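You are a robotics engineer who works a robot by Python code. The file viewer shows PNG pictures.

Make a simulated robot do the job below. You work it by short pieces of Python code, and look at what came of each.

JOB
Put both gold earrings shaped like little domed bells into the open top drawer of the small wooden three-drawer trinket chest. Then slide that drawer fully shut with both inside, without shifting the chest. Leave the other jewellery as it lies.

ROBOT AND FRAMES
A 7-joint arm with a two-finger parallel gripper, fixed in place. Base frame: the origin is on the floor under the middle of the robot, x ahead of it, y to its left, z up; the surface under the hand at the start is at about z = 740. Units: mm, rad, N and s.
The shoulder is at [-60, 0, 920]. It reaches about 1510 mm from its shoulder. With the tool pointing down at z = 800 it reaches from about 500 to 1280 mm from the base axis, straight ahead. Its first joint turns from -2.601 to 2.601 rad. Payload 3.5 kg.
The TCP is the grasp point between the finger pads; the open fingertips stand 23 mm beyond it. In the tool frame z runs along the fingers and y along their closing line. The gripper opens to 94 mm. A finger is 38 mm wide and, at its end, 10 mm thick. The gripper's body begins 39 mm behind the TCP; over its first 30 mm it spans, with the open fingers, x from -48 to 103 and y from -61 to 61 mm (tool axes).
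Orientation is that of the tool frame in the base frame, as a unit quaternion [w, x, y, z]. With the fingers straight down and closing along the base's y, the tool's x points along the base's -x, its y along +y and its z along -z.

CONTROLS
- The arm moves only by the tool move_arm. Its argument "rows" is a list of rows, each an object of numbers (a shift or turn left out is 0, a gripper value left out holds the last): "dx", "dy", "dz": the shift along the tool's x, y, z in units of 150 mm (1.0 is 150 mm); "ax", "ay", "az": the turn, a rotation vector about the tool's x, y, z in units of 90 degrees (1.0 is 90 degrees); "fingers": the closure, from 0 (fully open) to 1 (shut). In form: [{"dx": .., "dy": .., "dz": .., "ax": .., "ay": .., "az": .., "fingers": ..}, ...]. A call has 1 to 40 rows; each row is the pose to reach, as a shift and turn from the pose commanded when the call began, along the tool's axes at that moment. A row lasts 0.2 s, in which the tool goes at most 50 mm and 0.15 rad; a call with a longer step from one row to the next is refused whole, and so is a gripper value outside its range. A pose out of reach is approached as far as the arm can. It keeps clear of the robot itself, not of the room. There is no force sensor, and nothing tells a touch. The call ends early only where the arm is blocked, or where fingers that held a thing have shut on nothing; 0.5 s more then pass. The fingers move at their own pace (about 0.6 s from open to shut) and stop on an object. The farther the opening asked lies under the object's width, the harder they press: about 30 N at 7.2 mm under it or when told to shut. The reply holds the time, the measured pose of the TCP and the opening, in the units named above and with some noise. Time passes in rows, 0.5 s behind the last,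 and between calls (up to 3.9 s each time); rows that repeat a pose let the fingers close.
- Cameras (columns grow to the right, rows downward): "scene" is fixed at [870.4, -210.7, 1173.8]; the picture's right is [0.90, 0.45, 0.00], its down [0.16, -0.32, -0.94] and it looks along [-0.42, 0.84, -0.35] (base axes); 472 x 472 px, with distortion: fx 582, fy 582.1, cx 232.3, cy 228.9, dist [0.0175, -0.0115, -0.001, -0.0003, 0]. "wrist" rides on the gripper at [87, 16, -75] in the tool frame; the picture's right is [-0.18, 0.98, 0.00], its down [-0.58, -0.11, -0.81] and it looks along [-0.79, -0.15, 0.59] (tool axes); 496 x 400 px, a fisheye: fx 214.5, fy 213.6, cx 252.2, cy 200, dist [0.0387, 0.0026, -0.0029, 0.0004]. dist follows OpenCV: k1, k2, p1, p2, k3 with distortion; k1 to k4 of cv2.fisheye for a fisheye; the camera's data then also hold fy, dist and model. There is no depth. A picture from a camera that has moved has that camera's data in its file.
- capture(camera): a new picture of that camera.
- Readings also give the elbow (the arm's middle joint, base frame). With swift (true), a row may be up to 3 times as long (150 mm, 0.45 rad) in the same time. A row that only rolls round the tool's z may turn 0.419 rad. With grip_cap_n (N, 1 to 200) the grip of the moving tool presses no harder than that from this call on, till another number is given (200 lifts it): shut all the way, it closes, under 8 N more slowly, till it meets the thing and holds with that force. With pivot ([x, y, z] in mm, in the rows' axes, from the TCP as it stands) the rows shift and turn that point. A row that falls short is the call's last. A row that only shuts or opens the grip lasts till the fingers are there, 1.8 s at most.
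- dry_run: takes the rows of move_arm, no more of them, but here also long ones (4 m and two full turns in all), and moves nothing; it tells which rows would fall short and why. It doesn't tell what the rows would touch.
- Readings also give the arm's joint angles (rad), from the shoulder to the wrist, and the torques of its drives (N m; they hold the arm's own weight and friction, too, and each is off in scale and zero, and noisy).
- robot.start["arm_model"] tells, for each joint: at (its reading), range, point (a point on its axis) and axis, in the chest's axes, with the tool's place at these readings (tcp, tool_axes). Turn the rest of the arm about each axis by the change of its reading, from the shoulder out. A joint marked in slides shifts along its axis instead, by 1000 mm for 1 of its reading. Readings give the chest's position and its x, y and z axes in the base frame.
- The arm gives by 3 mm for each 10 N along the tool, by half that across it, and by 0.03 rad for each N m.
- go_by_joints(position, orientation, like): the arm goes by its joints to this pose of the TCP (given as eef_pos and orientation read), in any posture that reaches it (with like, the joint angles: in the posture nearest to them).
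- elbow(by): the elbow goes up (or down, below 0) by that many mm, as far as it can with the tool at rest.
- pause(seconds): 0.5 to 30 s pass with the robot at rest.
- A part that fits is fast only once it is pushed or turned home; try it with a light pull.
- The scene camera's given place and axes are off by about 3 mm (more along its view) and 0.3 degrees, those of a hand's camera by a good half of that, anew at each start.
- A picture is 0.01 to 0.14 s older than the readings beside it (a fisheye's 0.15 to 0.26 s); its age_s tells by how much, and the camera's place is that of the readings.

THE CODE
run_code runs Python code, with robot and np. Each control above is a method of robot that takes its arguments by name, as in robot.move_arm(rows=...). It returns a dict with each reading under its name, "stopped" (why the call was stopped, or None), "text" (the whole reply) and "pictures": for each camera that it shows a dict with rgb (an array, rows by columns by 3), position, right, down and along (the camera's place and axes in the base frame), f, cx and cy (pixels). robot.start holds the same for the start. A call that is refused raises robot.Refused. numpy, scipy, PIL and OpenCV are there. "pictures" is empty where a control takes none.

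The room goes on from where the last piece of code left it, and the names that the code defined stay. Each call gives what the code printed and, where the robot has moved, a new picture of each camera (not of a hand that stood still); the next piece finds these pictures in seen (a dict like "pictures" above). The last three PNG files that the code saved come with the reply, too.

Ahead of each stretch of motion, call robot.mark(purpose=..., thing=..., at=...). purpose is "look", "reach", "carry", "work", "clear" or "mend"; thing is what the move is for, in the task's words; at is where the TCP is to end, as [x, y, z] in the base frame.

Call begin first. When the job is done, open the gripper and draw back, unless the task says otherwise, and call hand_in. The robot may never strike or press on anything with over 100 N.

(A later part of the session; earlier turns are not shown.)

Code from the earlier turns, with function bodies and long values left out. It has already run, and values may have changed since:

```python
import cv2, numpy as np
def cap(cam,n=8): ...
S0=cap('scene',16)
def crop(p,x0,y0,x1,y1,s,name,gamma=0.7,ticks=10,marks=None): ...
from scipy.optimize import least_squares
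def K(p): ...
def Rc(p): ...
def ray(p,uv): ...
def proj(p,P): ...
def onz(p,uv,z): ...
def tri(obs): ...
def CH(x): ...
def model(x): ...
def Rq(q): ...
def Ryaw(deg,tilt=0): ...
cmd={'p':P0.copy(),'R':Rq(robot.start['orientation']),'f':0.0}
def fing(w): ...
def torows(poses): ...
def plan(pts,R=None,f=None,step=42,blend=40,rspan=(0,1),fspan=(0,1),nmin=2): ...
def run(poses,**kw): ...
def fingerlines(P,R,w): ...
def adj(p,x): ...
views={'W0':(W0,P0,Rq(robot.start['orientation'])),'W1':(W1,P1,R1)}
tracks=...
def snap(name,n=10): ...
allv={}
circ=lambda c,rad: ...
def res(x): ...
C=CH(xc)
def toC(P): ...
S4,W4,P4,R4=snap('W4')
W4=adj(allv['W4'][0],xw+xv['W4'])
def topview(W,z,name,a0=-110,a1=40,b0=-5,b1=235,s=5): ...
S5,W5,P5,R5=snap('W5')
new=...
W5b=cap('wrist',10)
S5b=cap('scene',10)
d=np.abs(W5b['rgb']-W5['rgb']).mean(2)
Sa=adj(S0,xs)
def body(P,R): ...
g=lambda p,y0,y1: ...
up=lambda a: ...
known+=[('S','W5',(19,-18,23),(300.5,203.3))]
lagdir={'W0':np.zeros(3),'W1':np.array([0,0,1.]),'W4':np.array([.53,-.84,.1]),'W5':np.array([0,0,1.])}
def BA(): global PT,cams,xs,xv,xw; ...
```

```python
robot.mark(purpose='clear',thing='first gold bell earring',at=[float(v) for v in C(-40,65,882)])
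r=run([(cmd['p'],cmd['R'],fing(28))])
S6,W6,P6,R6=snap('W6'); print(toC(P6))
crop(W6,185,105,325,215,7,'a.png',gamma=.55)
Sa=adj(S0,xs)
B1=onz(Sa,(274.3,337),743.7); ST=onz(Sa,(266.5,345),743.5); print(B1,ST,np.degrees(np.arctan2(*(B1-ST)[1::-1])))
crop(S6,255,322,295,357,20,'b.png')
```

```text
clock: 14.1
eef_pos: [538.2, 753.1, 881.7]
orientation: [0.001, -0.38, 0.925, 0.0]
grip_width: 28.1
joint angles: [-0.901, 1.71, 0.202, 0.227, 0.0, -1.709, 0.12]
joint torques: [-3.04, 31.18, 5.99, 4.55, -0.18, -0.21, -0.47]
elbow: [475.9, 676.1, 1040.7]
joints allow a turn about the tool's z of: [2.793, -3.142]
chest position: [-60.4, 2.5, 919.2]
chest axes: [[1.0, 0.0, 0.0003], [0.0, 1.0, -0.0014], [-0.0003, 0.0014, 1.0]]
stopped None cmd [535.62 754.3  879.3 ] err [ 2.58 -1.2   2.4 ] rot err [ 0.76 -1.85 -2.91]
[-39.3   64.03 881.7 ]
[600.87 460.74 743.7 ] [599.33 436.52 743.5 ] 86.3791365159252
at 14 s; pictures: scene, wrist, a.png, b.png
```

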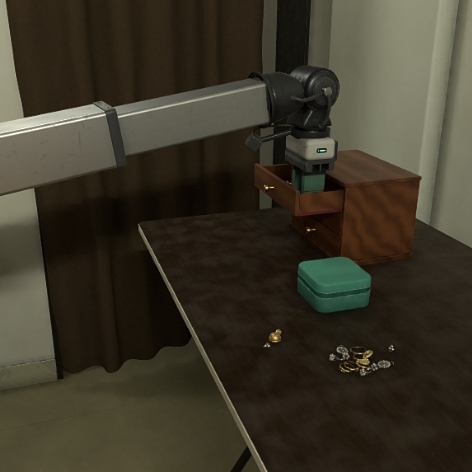

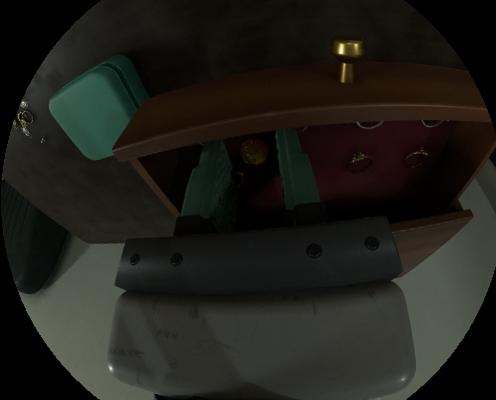

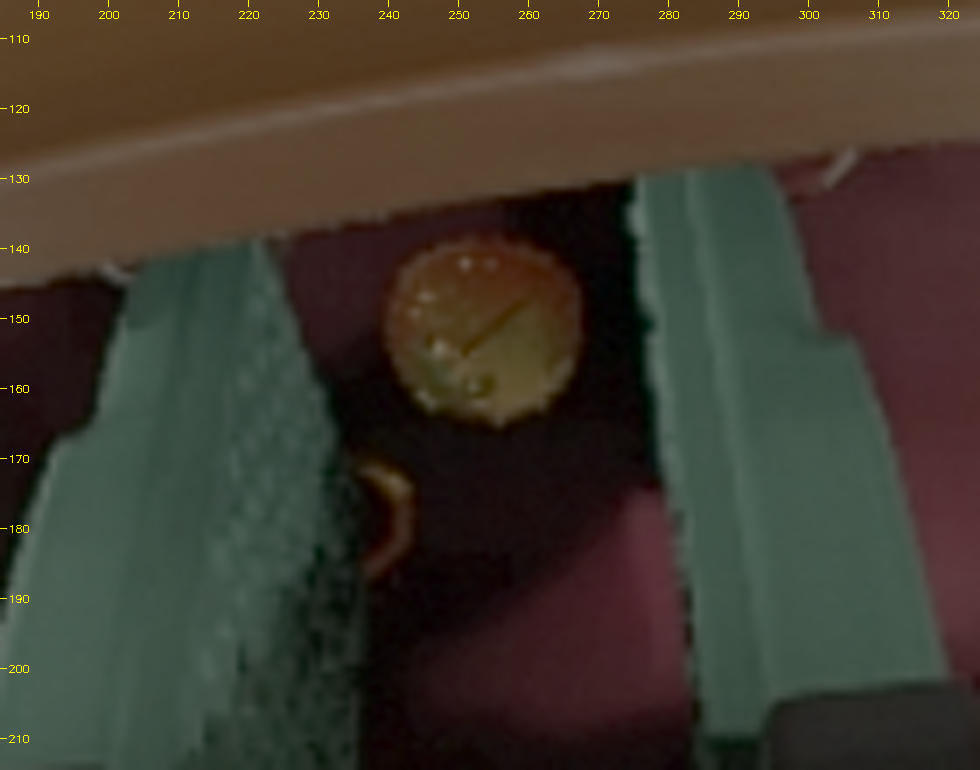

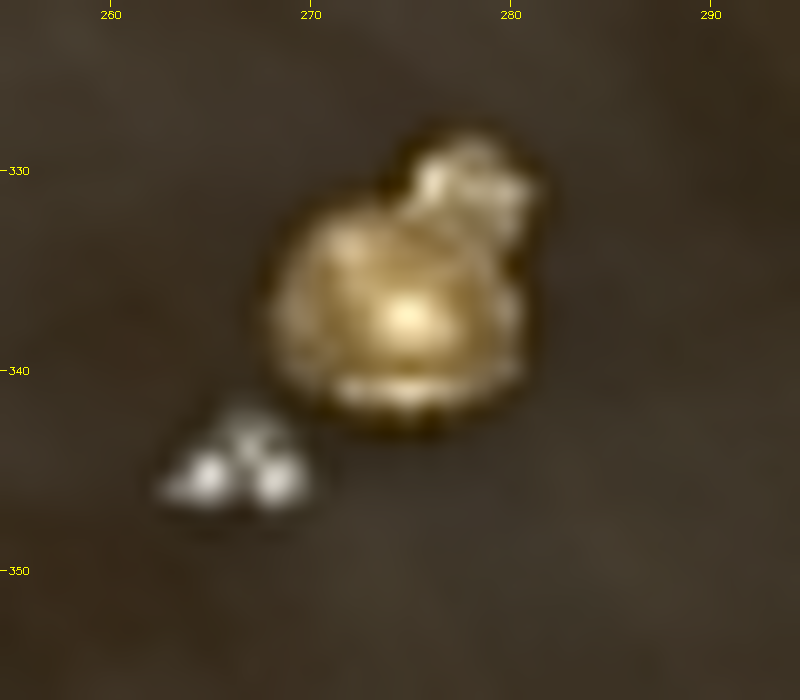

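```python
robot.mark(purpose='reach',thing='second gold bell earring',at=[601.5,465,764])
up=cmd['p'].copy(); up[2]=975
ps=plan([up,(597,490,930),(600.5,465,860),(600.5,465,800)],Ryaw(82),fing(40),blend=45,rspan=(.2,.85),fspan=(.25,.6))
for p,R,f in ps: print(toC(p),end=' ')
r=run(ps)
S7,W7,P7,R7=snap('W7')
crop(W7,195,60,325,180,8,'a.png',marks=[proj(W7,B1),proj(W7,ST)])
crop(S7,235,270,325,360,9,'b.png',marks=[proj(S7,l) for l in fingerlines(P7,R7,r['grip_width'])])
```

```text
[-40.3  66.7 886.7] [-40.3   66.7  907.88] [-40.65  66.12 939.88] [-52.4   46.92 967.66] [-72.98  13.28 964.61] [-93.48 -20.21 958.1 ] [-113.98  -53.71  951.59] [-134.47  -87.21  945.07] [-154.97 -120.71  938.56] [-174.85 -152.85  926.92] [-188.88 -174.12  897.34] [-195.16 -182.61  860.42] [-196.95 -185.02  828.58] [-196.95 -185.02  807.4 ] [-196.95 -185.02  800.  ] clock: 17.8
eef_pos: [601.0, 464.3, 802.5]
orientation: [0.0, -0.654, 0.756, 0.001]
grip_width: 40.8
joint angles: [-0.609, 1.639, 0.126, 0.145, 0.003, -1.639, -0.819]
joint torques: [-2.57, 26.8, 3.69, 1.07, -0.24, -0.41, -0.42]
elbow: [520.4, 404.5, 970.3]
joints allow a turn about the tool's z of: [3.84, -2.094]
chest position: [-60.4, 2.1, 919.2]
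chest axes: [[1.0, 0.0, 0.0003], [0.0, 1.0, -0.001], [-0.0003, 0.001, 1.0]]
stopped None cmd [600.5 465.  800. ] err [ 0.5 -0.7  2.5] rot err [-1.51 -1.31  4.8 ]
at 18 s; pictures: scene, wrist, a.png, b.png
```

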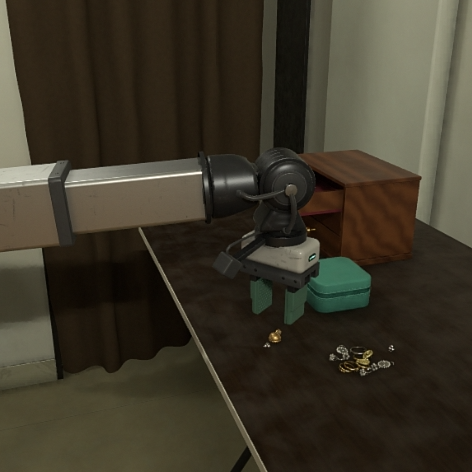

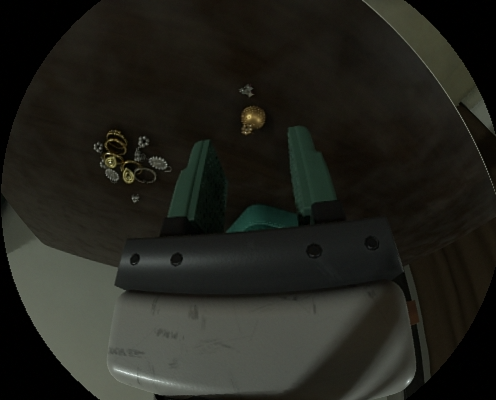

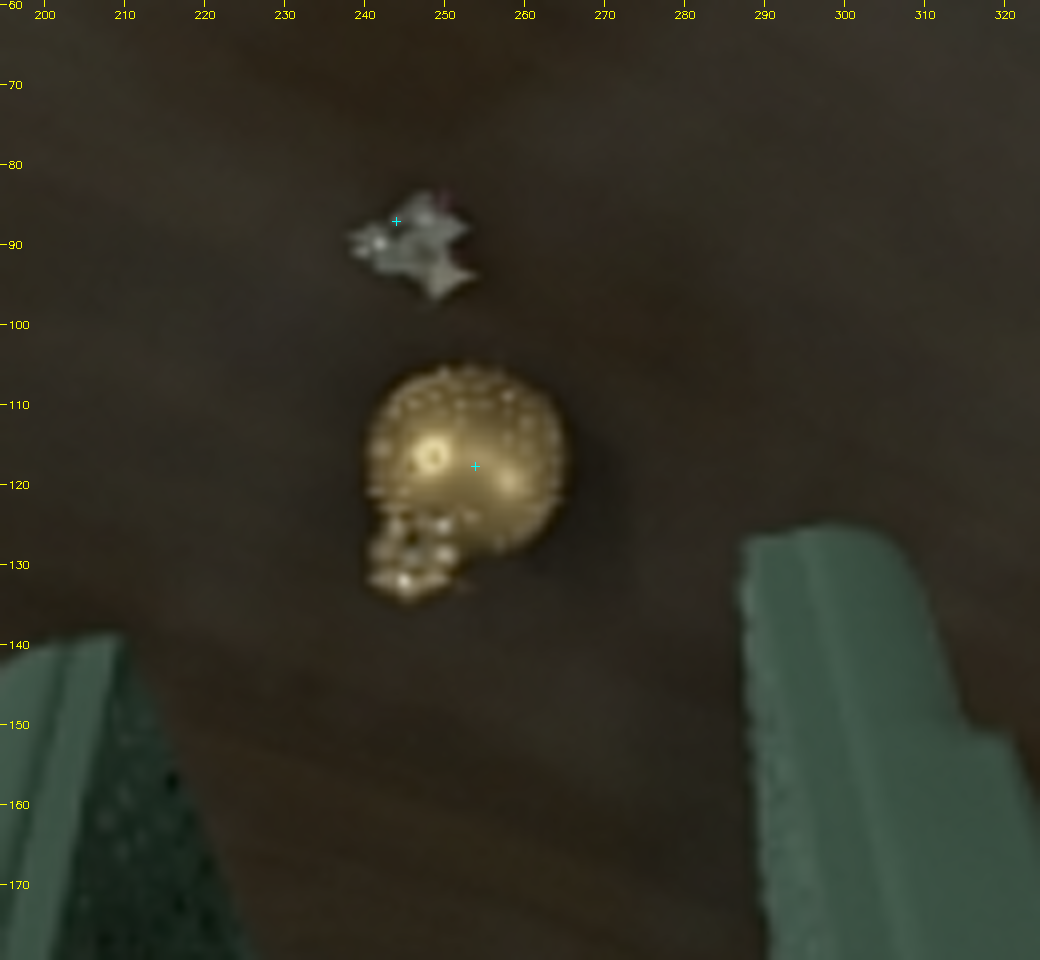

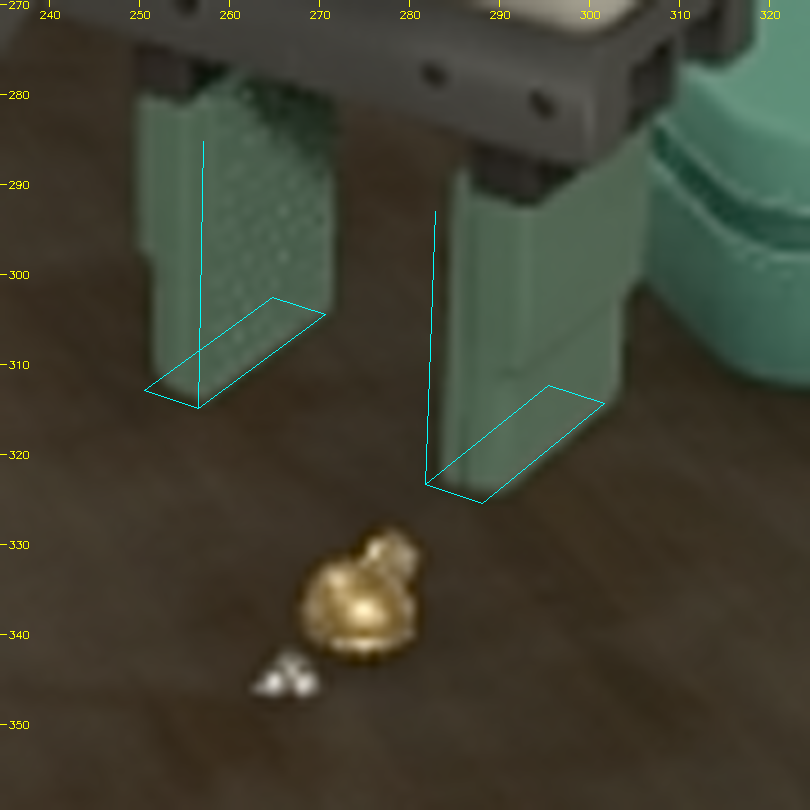

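```python
print(onz(W7,(252.8,117),743.7),onz(W7,(249,97),742))
robot.mark(purpose='reach',thing='second gold bell earring',at=[602.3,466.5,764])
r=run(plan([(601.6,466.8,762.4)],step=12,f=fing(36)))
S8,W8,P8,R8=snap('W8')
crop(W8,185,95,325,205,7,'a.png',gamma=.6)
crop(S8,235,290,325,370,9,'b.png')
```

```text
[601.37 459.8  743.7 ] [599.   444.97 742.  ]
clock: 19.1
eef_pos: [602.9, 466.1, 764.8]
orientation: [0.0, -0.654, 0.756, 0.0]
grip_width: 35.1
joint angles: [-0.611, 1.593, 0.124, 0.145, 0.002, -1.593, -0.817]
joint torques: [-3.6, 26.7, 1.94, -0.67, -0.23, -0.35, -0.38]
elbow: [520.9, 409.4, 934.7]
joints allow a turn about the tool's z of: [3.84, -2.094]
chest position: [-60.4, 2.1, 919.2]
chest axes: [[1.0, 0.0, 0.0003], [0.0, 1.0, -0.001], [-0.0003, 0.001, 1.0]]
stopped None cmd [601.6 466.8 762.4] err [ 1.3 -0.7  2.4] rot err [0.  0.  4.8]
at 19 s; pictures: scene, wrist, a.png, b.png
```

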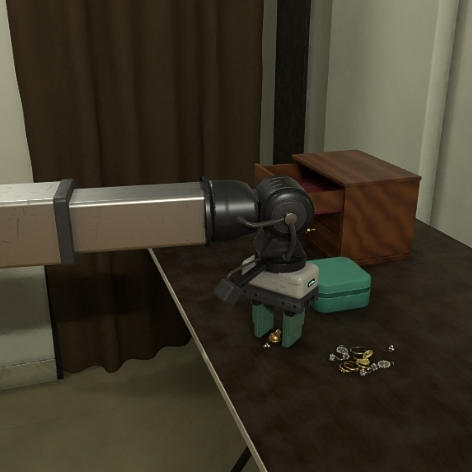

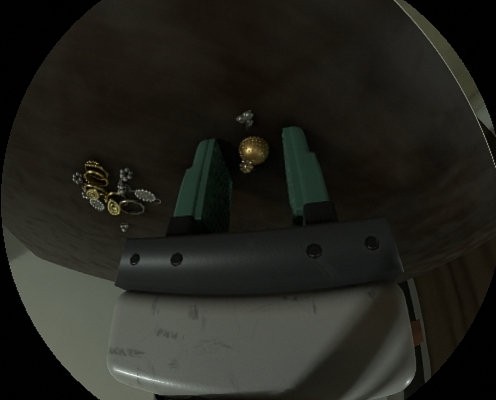

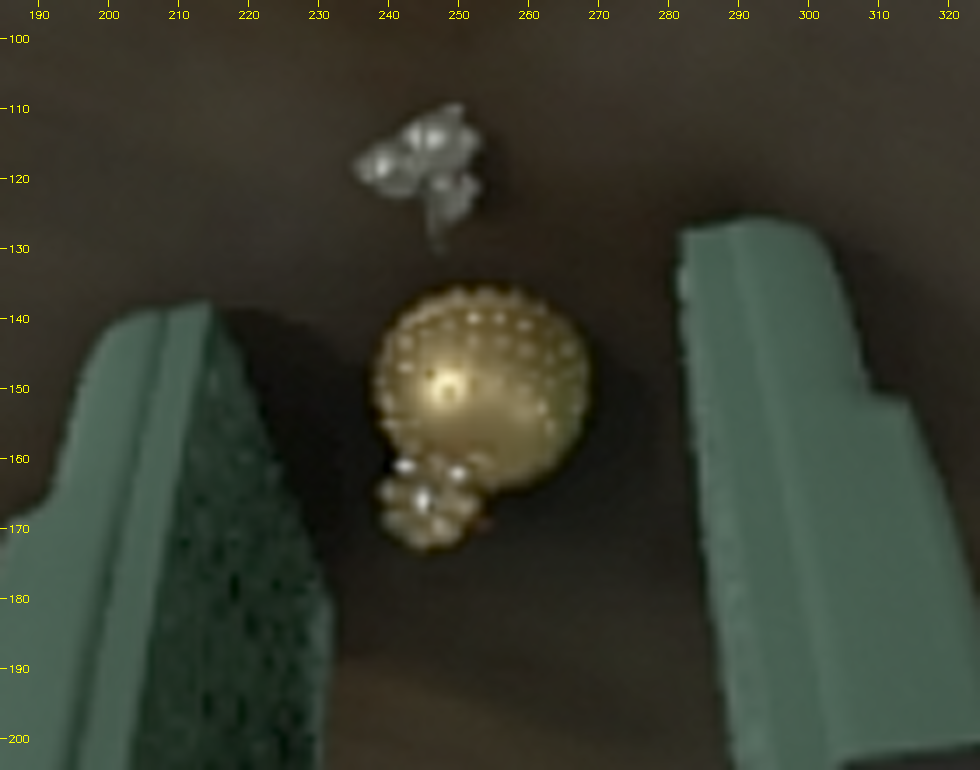

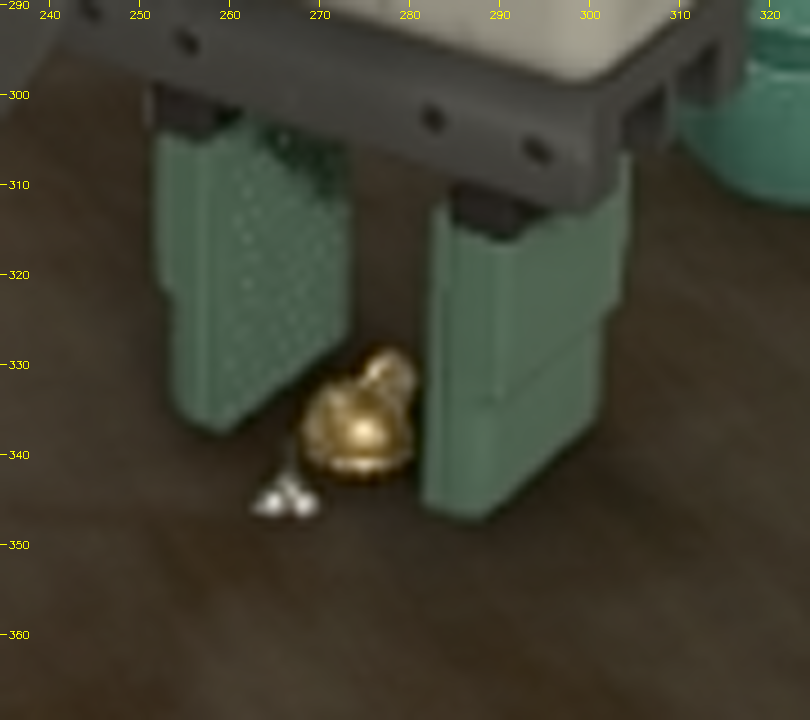

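```python
p=cmd['p']+[0,0,-1.0]
r=run([(p,cmd['R'],fing(28)),(p,cmd['R'],1.0)],grip_cap_n=8)
S9,W9,P9,R9=snap('W9')
crop(W9,185,95,325,205,7,'a.png',gamma=.6)
crop(S9,235,290,325,370,9,'b.png')
```

```text
clock: 21.3
eef_pos: [603.0, 466.4, 763.3]
orientation: [0.0, -0.654, 0.756, 0.001]
grip_width: 16.3
joint angles: [-0.611, 1.592, 0.126, 0.145, 0.005, -1.593, -0.817]
joint torques: [-3.33, 23.48, 2.91, 0.15, 0.01, -0.06, -0.41]
elbow: [522.1, 406.2, 936.4]
joints allow a turn about the tool's z of: [3.84, -2.094]
chest position: [-60.4, 2.0, 919.2]
chest axes: [[1.0, 0.0, 0.0003], [0.0, 1.0, -0.0009], [-0.0003, 0.0009, 1.0]]
stopped None cmd [601.6 466.8 761.4] err [ 1.4 -0.4  1.9] rot err [-1.51 -1.31  4.8 ]
at 21 s; pictures: scene, wrist, a.png, b.png
```

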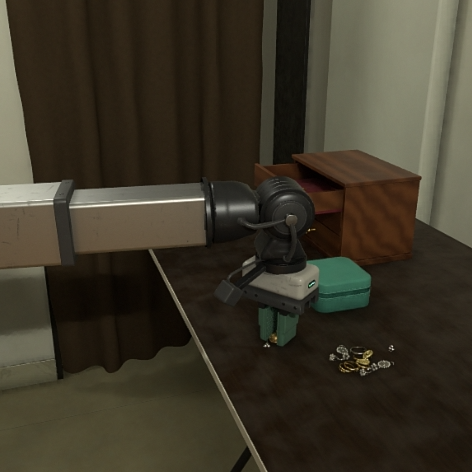

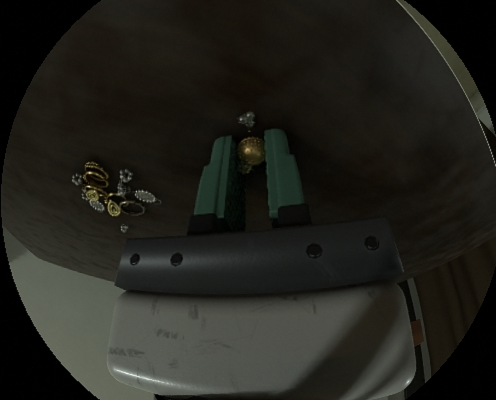

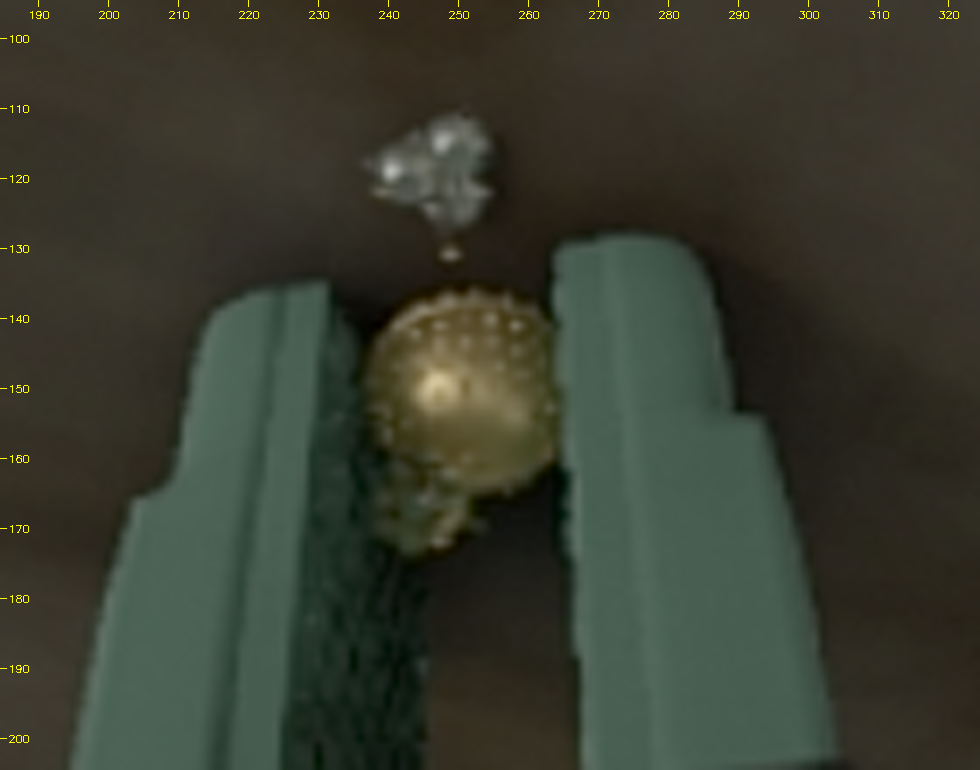

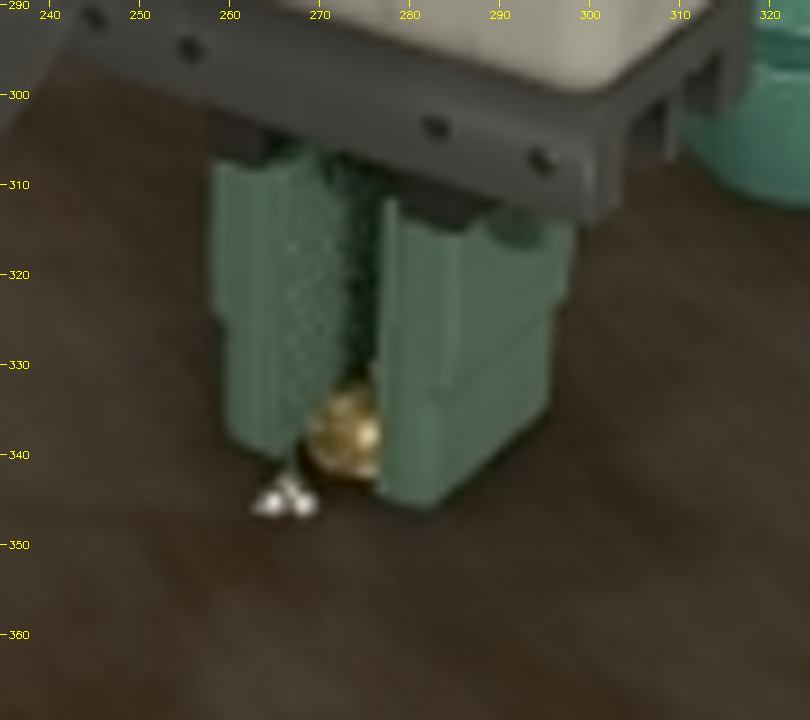

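```python
robot.mark(purpose='carry',thing='second gold bell earring',at=[float(v) for v in C(-35,156,881)])
up=cmd['p'].copy(); up[2]=890
ps=plan([up,C(-55,25,968),C(-36.5,158.5,958),C(-36.5,158.5,879)],Ryaw(45),blend=50,step=40,rspan=(.08,.7))
for p,R,f in ps: print(toC(p),end=' ')
r=run(ps)
S10,W10,P10,R10=snap('W10'); print(toC(P10))
crop(W10,60,60,400,240,3,'a.png',gamma=.55,ticks=20)
crop(S10,235,100,435,275,5,'b.png')
crop(S10,250,315,410,440,6,'c.png')
```

```text
[-194.91 -184.51  766.99] [-194.91 -184.51  783.26] [-194.91 -184.51  808.82] [-194.88 -184.47  841.44] [-189.9  -177.01  876.76] [-174.07 -153.3   900.9 ] [-154.05 -123.32  912.78] [-133.9   -93.15  924.01] [-113.75  -62.98  935.24] [-93.61 -32.81 946.48] [-73.84  -2.26 957.31] [-58.39  31.71 963.85] [-49.07  68.43 964.67] [-43.78 105.94 961.94] [-38.93 140.94 952.8 ] [-36.58 157.89 926.39] [-36.5  158.5  900.86] [-36.5  158.5  884.59] [-36.5 158.5 879. ] clock: 26.1
eef_pos: [474.6, 822.2, 881.0]
orientation: [0.0, -0.383, 0.924, 0.0]
grip_width: 16.2
joint angles: [-0.993, 1.707, 0.216, 0.234, 0.002, -1.707, 0.206]
joint torques: [-2.01, 33.05, 7.36, 4.07, -0.2, -0.31, -0.56]
elbow: [424.6, 739.7, 1039.3]
joints allow a turn about the tool's z of: [2.793, -3.142]
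chest position: [-60.4, 2.6, 919.2]
chest axes: [[1.0, 0.0, 0.0004], [0.0, 1.0, -0.0016], [-0.0004, 0.0016, 1.0]]
stopped None cmd [473.94 822.4  879.  ] err [ 0.66 -0.2   2.  ] rot err [-0.    0.   -0.49]
[-36.17 157.9  881.  ]
at 26 s; pictures: scene, wrist, a.png, b.png, c.png
```

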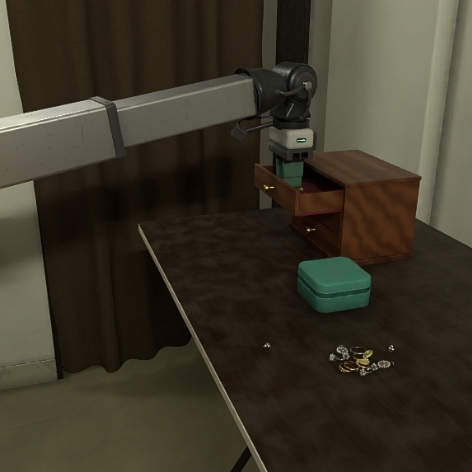

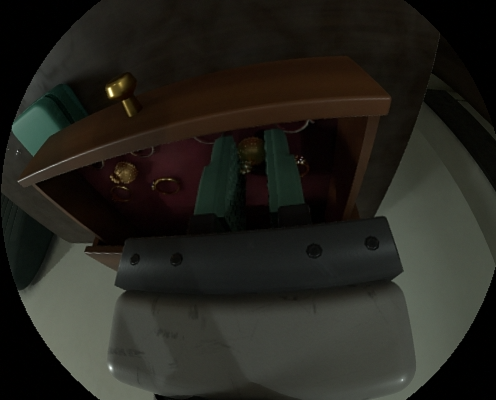

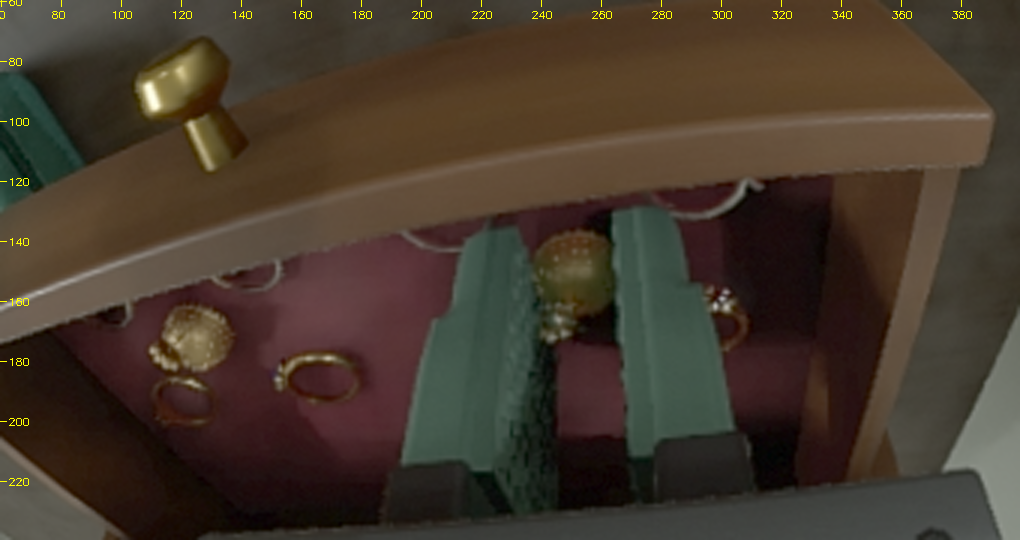

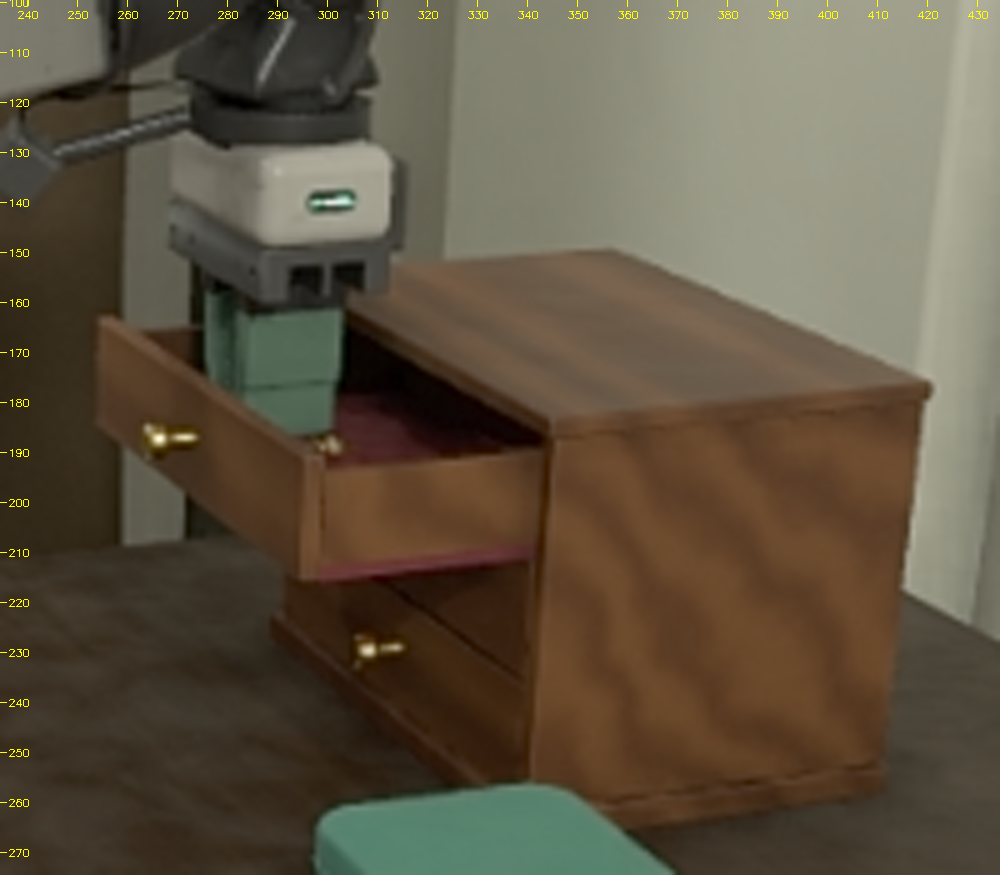

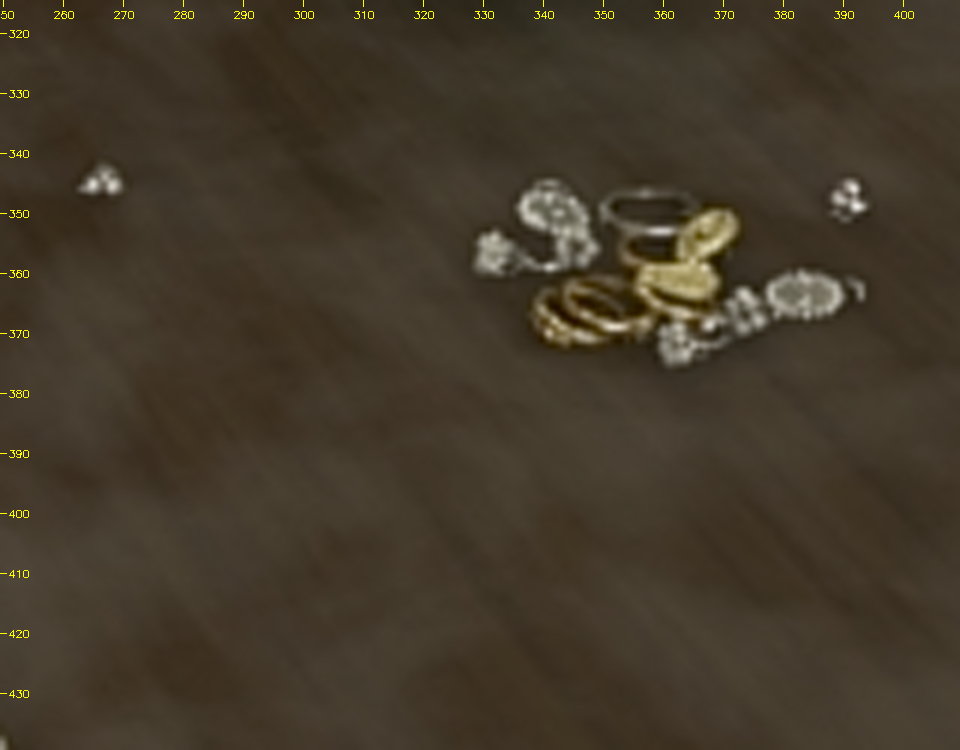

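```python
robot.mark(purpose='clear',thing='second gold bell earring',at=[float(v) for v in C(-62,140,945)])
r=run([(cmd['p'],cmd['R'],fing(28))])
S11,W11,P11,R11=snap('W11')
up=cmd['p'].copy(); up[2]=938
r=run(plan([up,C(-62,141,945)],blend=16,step=26))
S12,W12,P12,R12=snap('W12'); print(toC(P12))
crop(W11,0,40,250,280,4,'a.png',gamma=.55,ticks=20)
crop(W11,220,40,420,240,5,'c.png',gamma=.55,ticks=10)
crop(W12,70,50,410,240,3,'b.png',gamma=.55,ticks=20)
```

```text
clock: 26.9
eef_pos: [474.8, 822.1, 881.3]
orientation: [0.001, -0.383, 0.924, 0.0]
grip_width: 28.0
joint angles: [-0.993, 1.709, 0.216, 0.234, 0.0, -1.707, 0.206]
joint torques: [-2.71, 32.49, 6.62, 3.71, -0.35, -0.04, -0.34]
elbow: [416.7, 739.1, 1040.2]
joints allow a turn about the tool's z of: [2.793, -3.142]
chest position: [-60.5, 2.6, 919.2]
chest axes: [[1.0, 0.0, 0.0004], [0.0, 1.0, -0.0015], [-0.0004, 0.0015, 1.0]]
stopped None cmd [473.94 822.4  879.  ] err [ 0.86 -0.3   2.3 ] rot err [ 0.77 -1.85 -0.49]
clock: 28.4
eef_pos: [468.9, 791.7, 946.4]
orientation: [0.001, -0.383, 0.924, 0.0]
grip_width: 28.0
joint angles: [-0.981, 1.778, 0.208, 0.225, 0.0, -1.778, 0.192]
joint torques: [-1.71, 32.22, 8.91, 6.07, -0.24, -0.34, -0.5]
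elbow: [416.3, 707.2, 1097.7]
joints allow a turn about the tool's z of: [2.793, -3.142]
chest position: [-60.4, 2.6, 919.2]
chest axes: [[1.0, 0.0, 0.0004], [0.0, 1.0, -0.0015], [-0.0004, 0.0015, 1.0]]
stopped None cmd [468.04 792.04 945.  ] err [ 0.86 -0.34  1.4 ] rot err [ 0.77 -1.85 -0.49]
[-61.62 140.15 946.4 ]
at 28 s; pictures: scene, wrist, a.png, c.png, b.png
```

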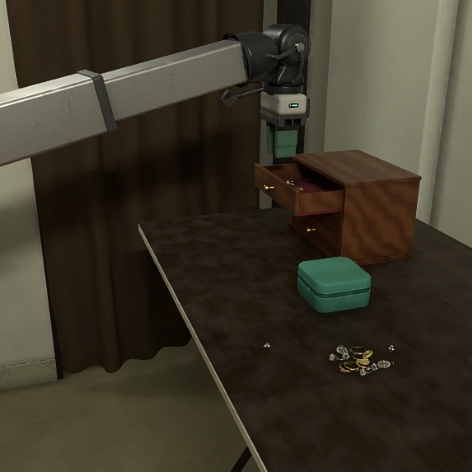

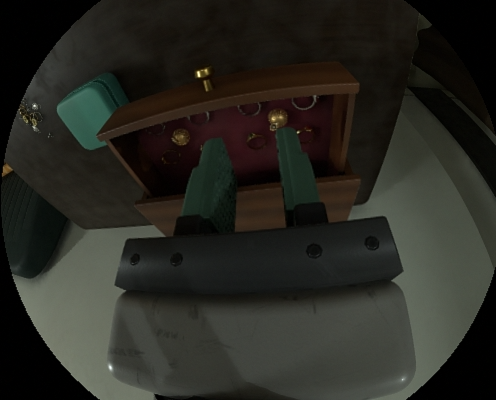

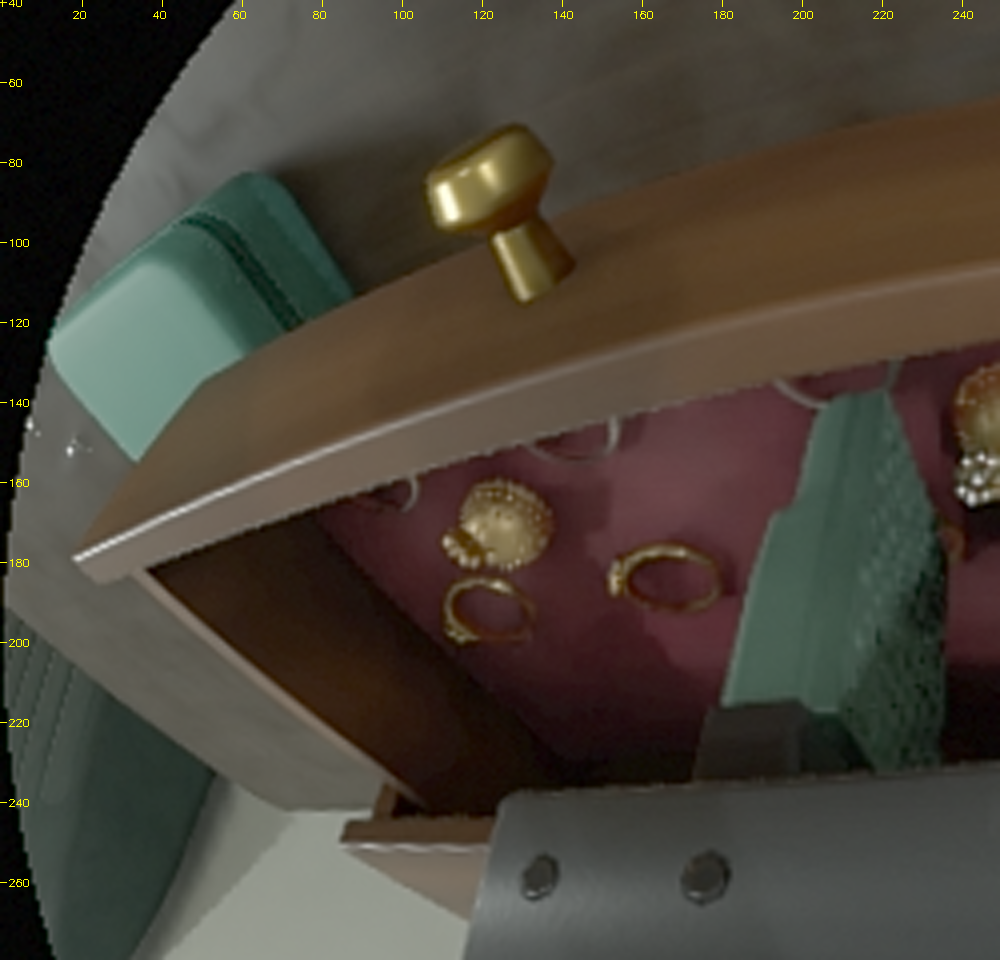

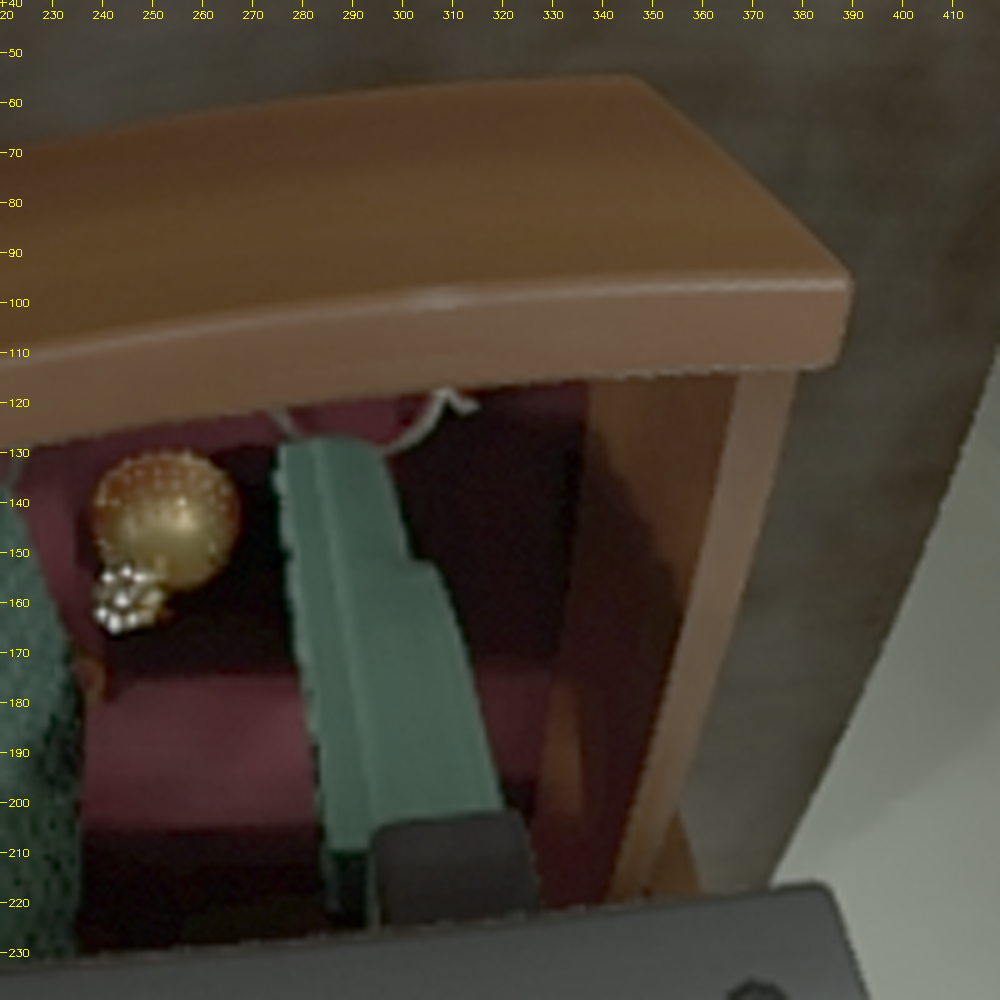

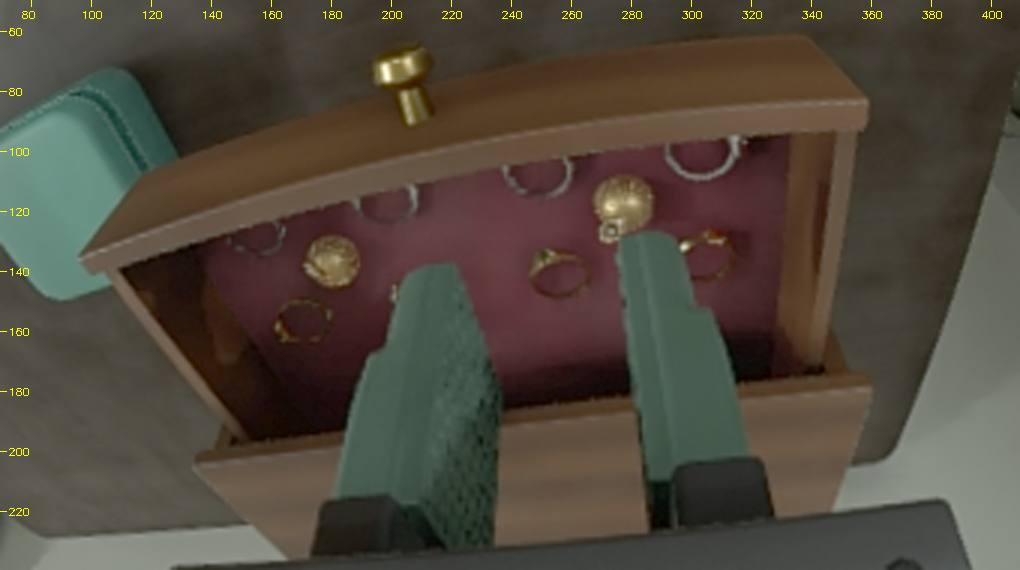

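```python
views['W11']=allv['W11']; lagdir['W11']=np.zeros(3)
for t,uv in dict(knob=(121.8,84),dn=(18.3,179),dn2=(24,185.3),dnb=(50,134.7),df=(390,95),df2=(386,112.7),dfb=(347,54.7),tn=(84.5,250),st2=(18,151.5)).items(): tracks[t]['W11']=uv
BA()
print('carcass',toC(tri([(cams['W4'],(196,162)),(cams['S'],(342,215))])[0]))
# carcass front plane: outer front vertical edges
for v,uvs in [('W4',[(195,166),(193,175)]),('W11',[(94,237),(93,243)]),('W4',[(420.5,143),(425.5,150)]),('W5',[(456.3,196),(461.5,206)]),('W11',[(354.5,203),(359.5,217)])]:
    for uv in uvs:
        o=toC(cams[v]['position']); d=toC(cams[v]['position']+ray(cams[v],uv))-o
        print(v,uv,[ (a,round(float((o+d*(a-o[0])/d[0])[1]),1)) for a in (0,2,4)])
Sa=cams['S']
def onb(p,uv,b):
    o=toC(p['position']); d=toC(p['position']+ray(p,uv))-o; return o+d*(b-o[1])/d[1]
print('knobs',onb(Sa,(266.2,187.2),111.3),onb(Sa,(307.9,229.3),111.3))
print('stem',onb(Sa,(274,187),111.3),onb(Sa,(315.3,229),111.3))
print('knob tip',toC(onz(cams['W11'],(117,75),872)),toC(onz(cams['W4'],(306.7,16.5),872)))
crop(S0,280,205,350,265,14,'c.png',gamma=.5)
```

```text
scene [-1.14 -2.42 -1.77] [ 3.66 -1.89 -4.76] wrist [-0.57 -0.79  3.35] [0.38 0.52 0.11] rms 0.648443875891398 max 2.575907481866556
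W0 [ 0.07  0.06  0.06 -0.    0.   -0.    2.  ]
W1 [-0.3   0.08 -0.11  0.    0.    0.    1.03]
W4 [-0.16 -0.04  0.09  0.   -0.   -0.   -0.7 ]
W5 [ 0.44  0.63 -0.21 -0.    0.    0.    4.3 ]
W11 [ 0.05 -0.89  0.06  0.   -0.    0.    2.  ]
bell2 [762.97 343.03 743.47] [-166.69 -385.91  743.47]
st2 [755.09 506.18 744.37] [ -57.88 -264.09  744.37]
ov [754.44 466.54 742.08] [ -86.15 -291.89  742.08]
ov2 [694.97 474.28 742.21] [-123.11 -244.66  742.21]
fl1 [689.85 446.92 745.33] [-145.94 -260.58  745.33]
fl2 [735.23 431.12 745.04] [-124.67 -303.66  745.04]
g1 [730.73 471.38 748.09] [ -99.65 -271.82  748.09]
sr [716.12 480.24 744.85] [-103.85 -255.25  744.85]
cb [718.76 847.26 741.26] [155.44   4.51 741.26]
ct [719.07 844.34 901.5 ] [153.62   2.22 901.5 ]
tn [611.04 734.96 900.49] [ -0.1    0.02 900.49]
tf [451.46 893.9  901.41] [ -2.38 225.24 901.41]
dn [541.7  683.53 891.53] [-85.59  11.99 891.53]
df [399.97 824.74 892.58] [-87.59 212.05 892.58]
dn2 [546.2  688.1  892.05] [-79.19  12.09 892.05]
df2 [404.96 829.12 893.29] [-80.96 211.67 893.29]
dnb [540.96 683.46 847.98] [-86.17  12.46 847.98]
dfb [399.83 824.5  849.4 ] [-87.85 211.98 849.4 ]
knob [460.18 744.44 871.37] [-100.99  112.58  871.37]
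r4 [470.31 849.04 857.31] [-20.41 180.04 857.31]
r3 [502.53 817.72 856.04] [-19.41 135.11 856.04]
carcass [  6.98  -1.33 851.44]
W4 (195, 166) [(0, 6.1), (2, 4.8), (4, 3.6)]
W4 (193, 175) [(0, 6.3), (2, 5.0), (4, 3.8)]
W11 (94, 237) [(0, 7.4), (2, 4.7), (4, 1.9)]
W11 (93, 243) [(0, 9.0), (2, 6.3), (4, 3.6)]
W4 (420.5, 143) [(0, 220.4), (2, 222.6), (4, 224.8)]
W4 (425.5, 150) [(0, 220.4), (2, 222.6), (4, 224.9)]
W5 (456.3, 196) [(0, 220.3), (2, 222.5), (4, 224.8)]
W5 (461.5, 206) [(0, 220.1), (2, 222.3), (4, 224.6)]
W11 (354.5, 203) [(0, 220.6), (2, 221.4), (4, 222.2)]
W11 (359.5, 217) [(0, 221.0), (2, 221.9), (4, 222.7)]
knobs [-100.31  111.3   872.17] [-10.78 111.3  778.94]
stem [-84.76 111.3  871.2 ] [  5.16 111.3  777.79]
knob tip [-105.67  113.06  872.  ] [-105.2   112.66  872.  ]
at 28 s; pictures: c.png
```

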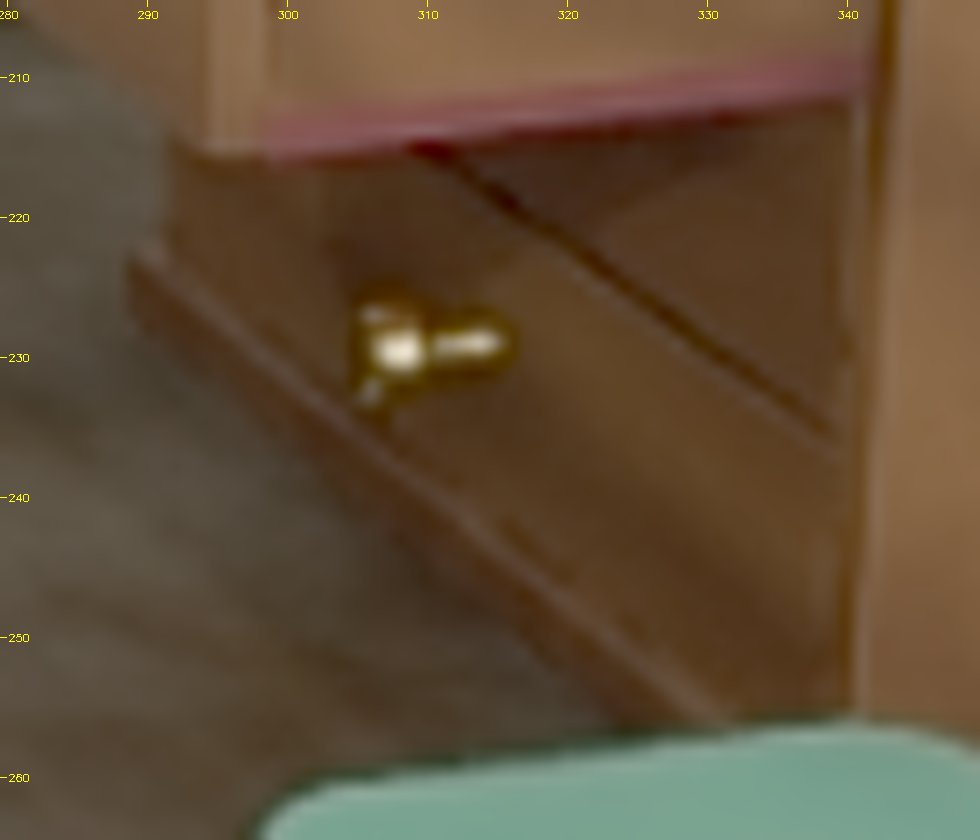

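```python
robot.mark(purpose='reach',thing='knob of the top drawer',at=[float(v) for v in C(-134,112.5,884)])
ps=plan([C(-138,113,942),C(-134.5,113,882)],f=1.0,blend=32,step=28,fspan=(0,.5))
for p,R,f in ps: print(toC(p),end=' ')
r=run(ps)
S13,W13,P13,R13=snap('W13'); print(toC(P13))
crop(W13,100,80,420,280,3,'a.png',gamma=.55,ticks=20)
crop(S13,215,110,435,275,5,'b.png')
```

```text
[-73.2  136.87 944.56] [-97.72 127.84 943.59] [-122.24  118.76  940.27] [-136.1   113.23  920.02] [-135.2   113.    893.93] [-134.5  113.   882. ] clock: 30.1
eef_pos: [437.8, 720.1, 883.5]
orientation: [0.001, -0.385, 0.923, -0.001]
grip_width: 3.0
joint angles: [-0.965, 1.726, 0.164, 0.18, 0.0, -1.724, 0.178]
joint torques: [-1.86, 29.28, 7.36, 4.92, -0.25, -0.48, -0.44]
elbow: [378.7, 639.0, 1042.0]
joints allow a turn about the tool's z of: [2.793, -3.142]
chest position: [-60.5, 2.5, 919.2]
chest axes: [[1.0, 0.0, 0.0004], [0.0, 1.0, -0.0014], [-0.0004, 0.0014, 1.0]]
stopped None cmd [436.   721.23 882.  ] err [ 1.8  -1.13  1.5 ] rot err [ 2.61 -1.08 -4.95]
[-134.01  110.93  883.5 ]
at 30 s; pictures: scene, wrist, a.png, b.png
```

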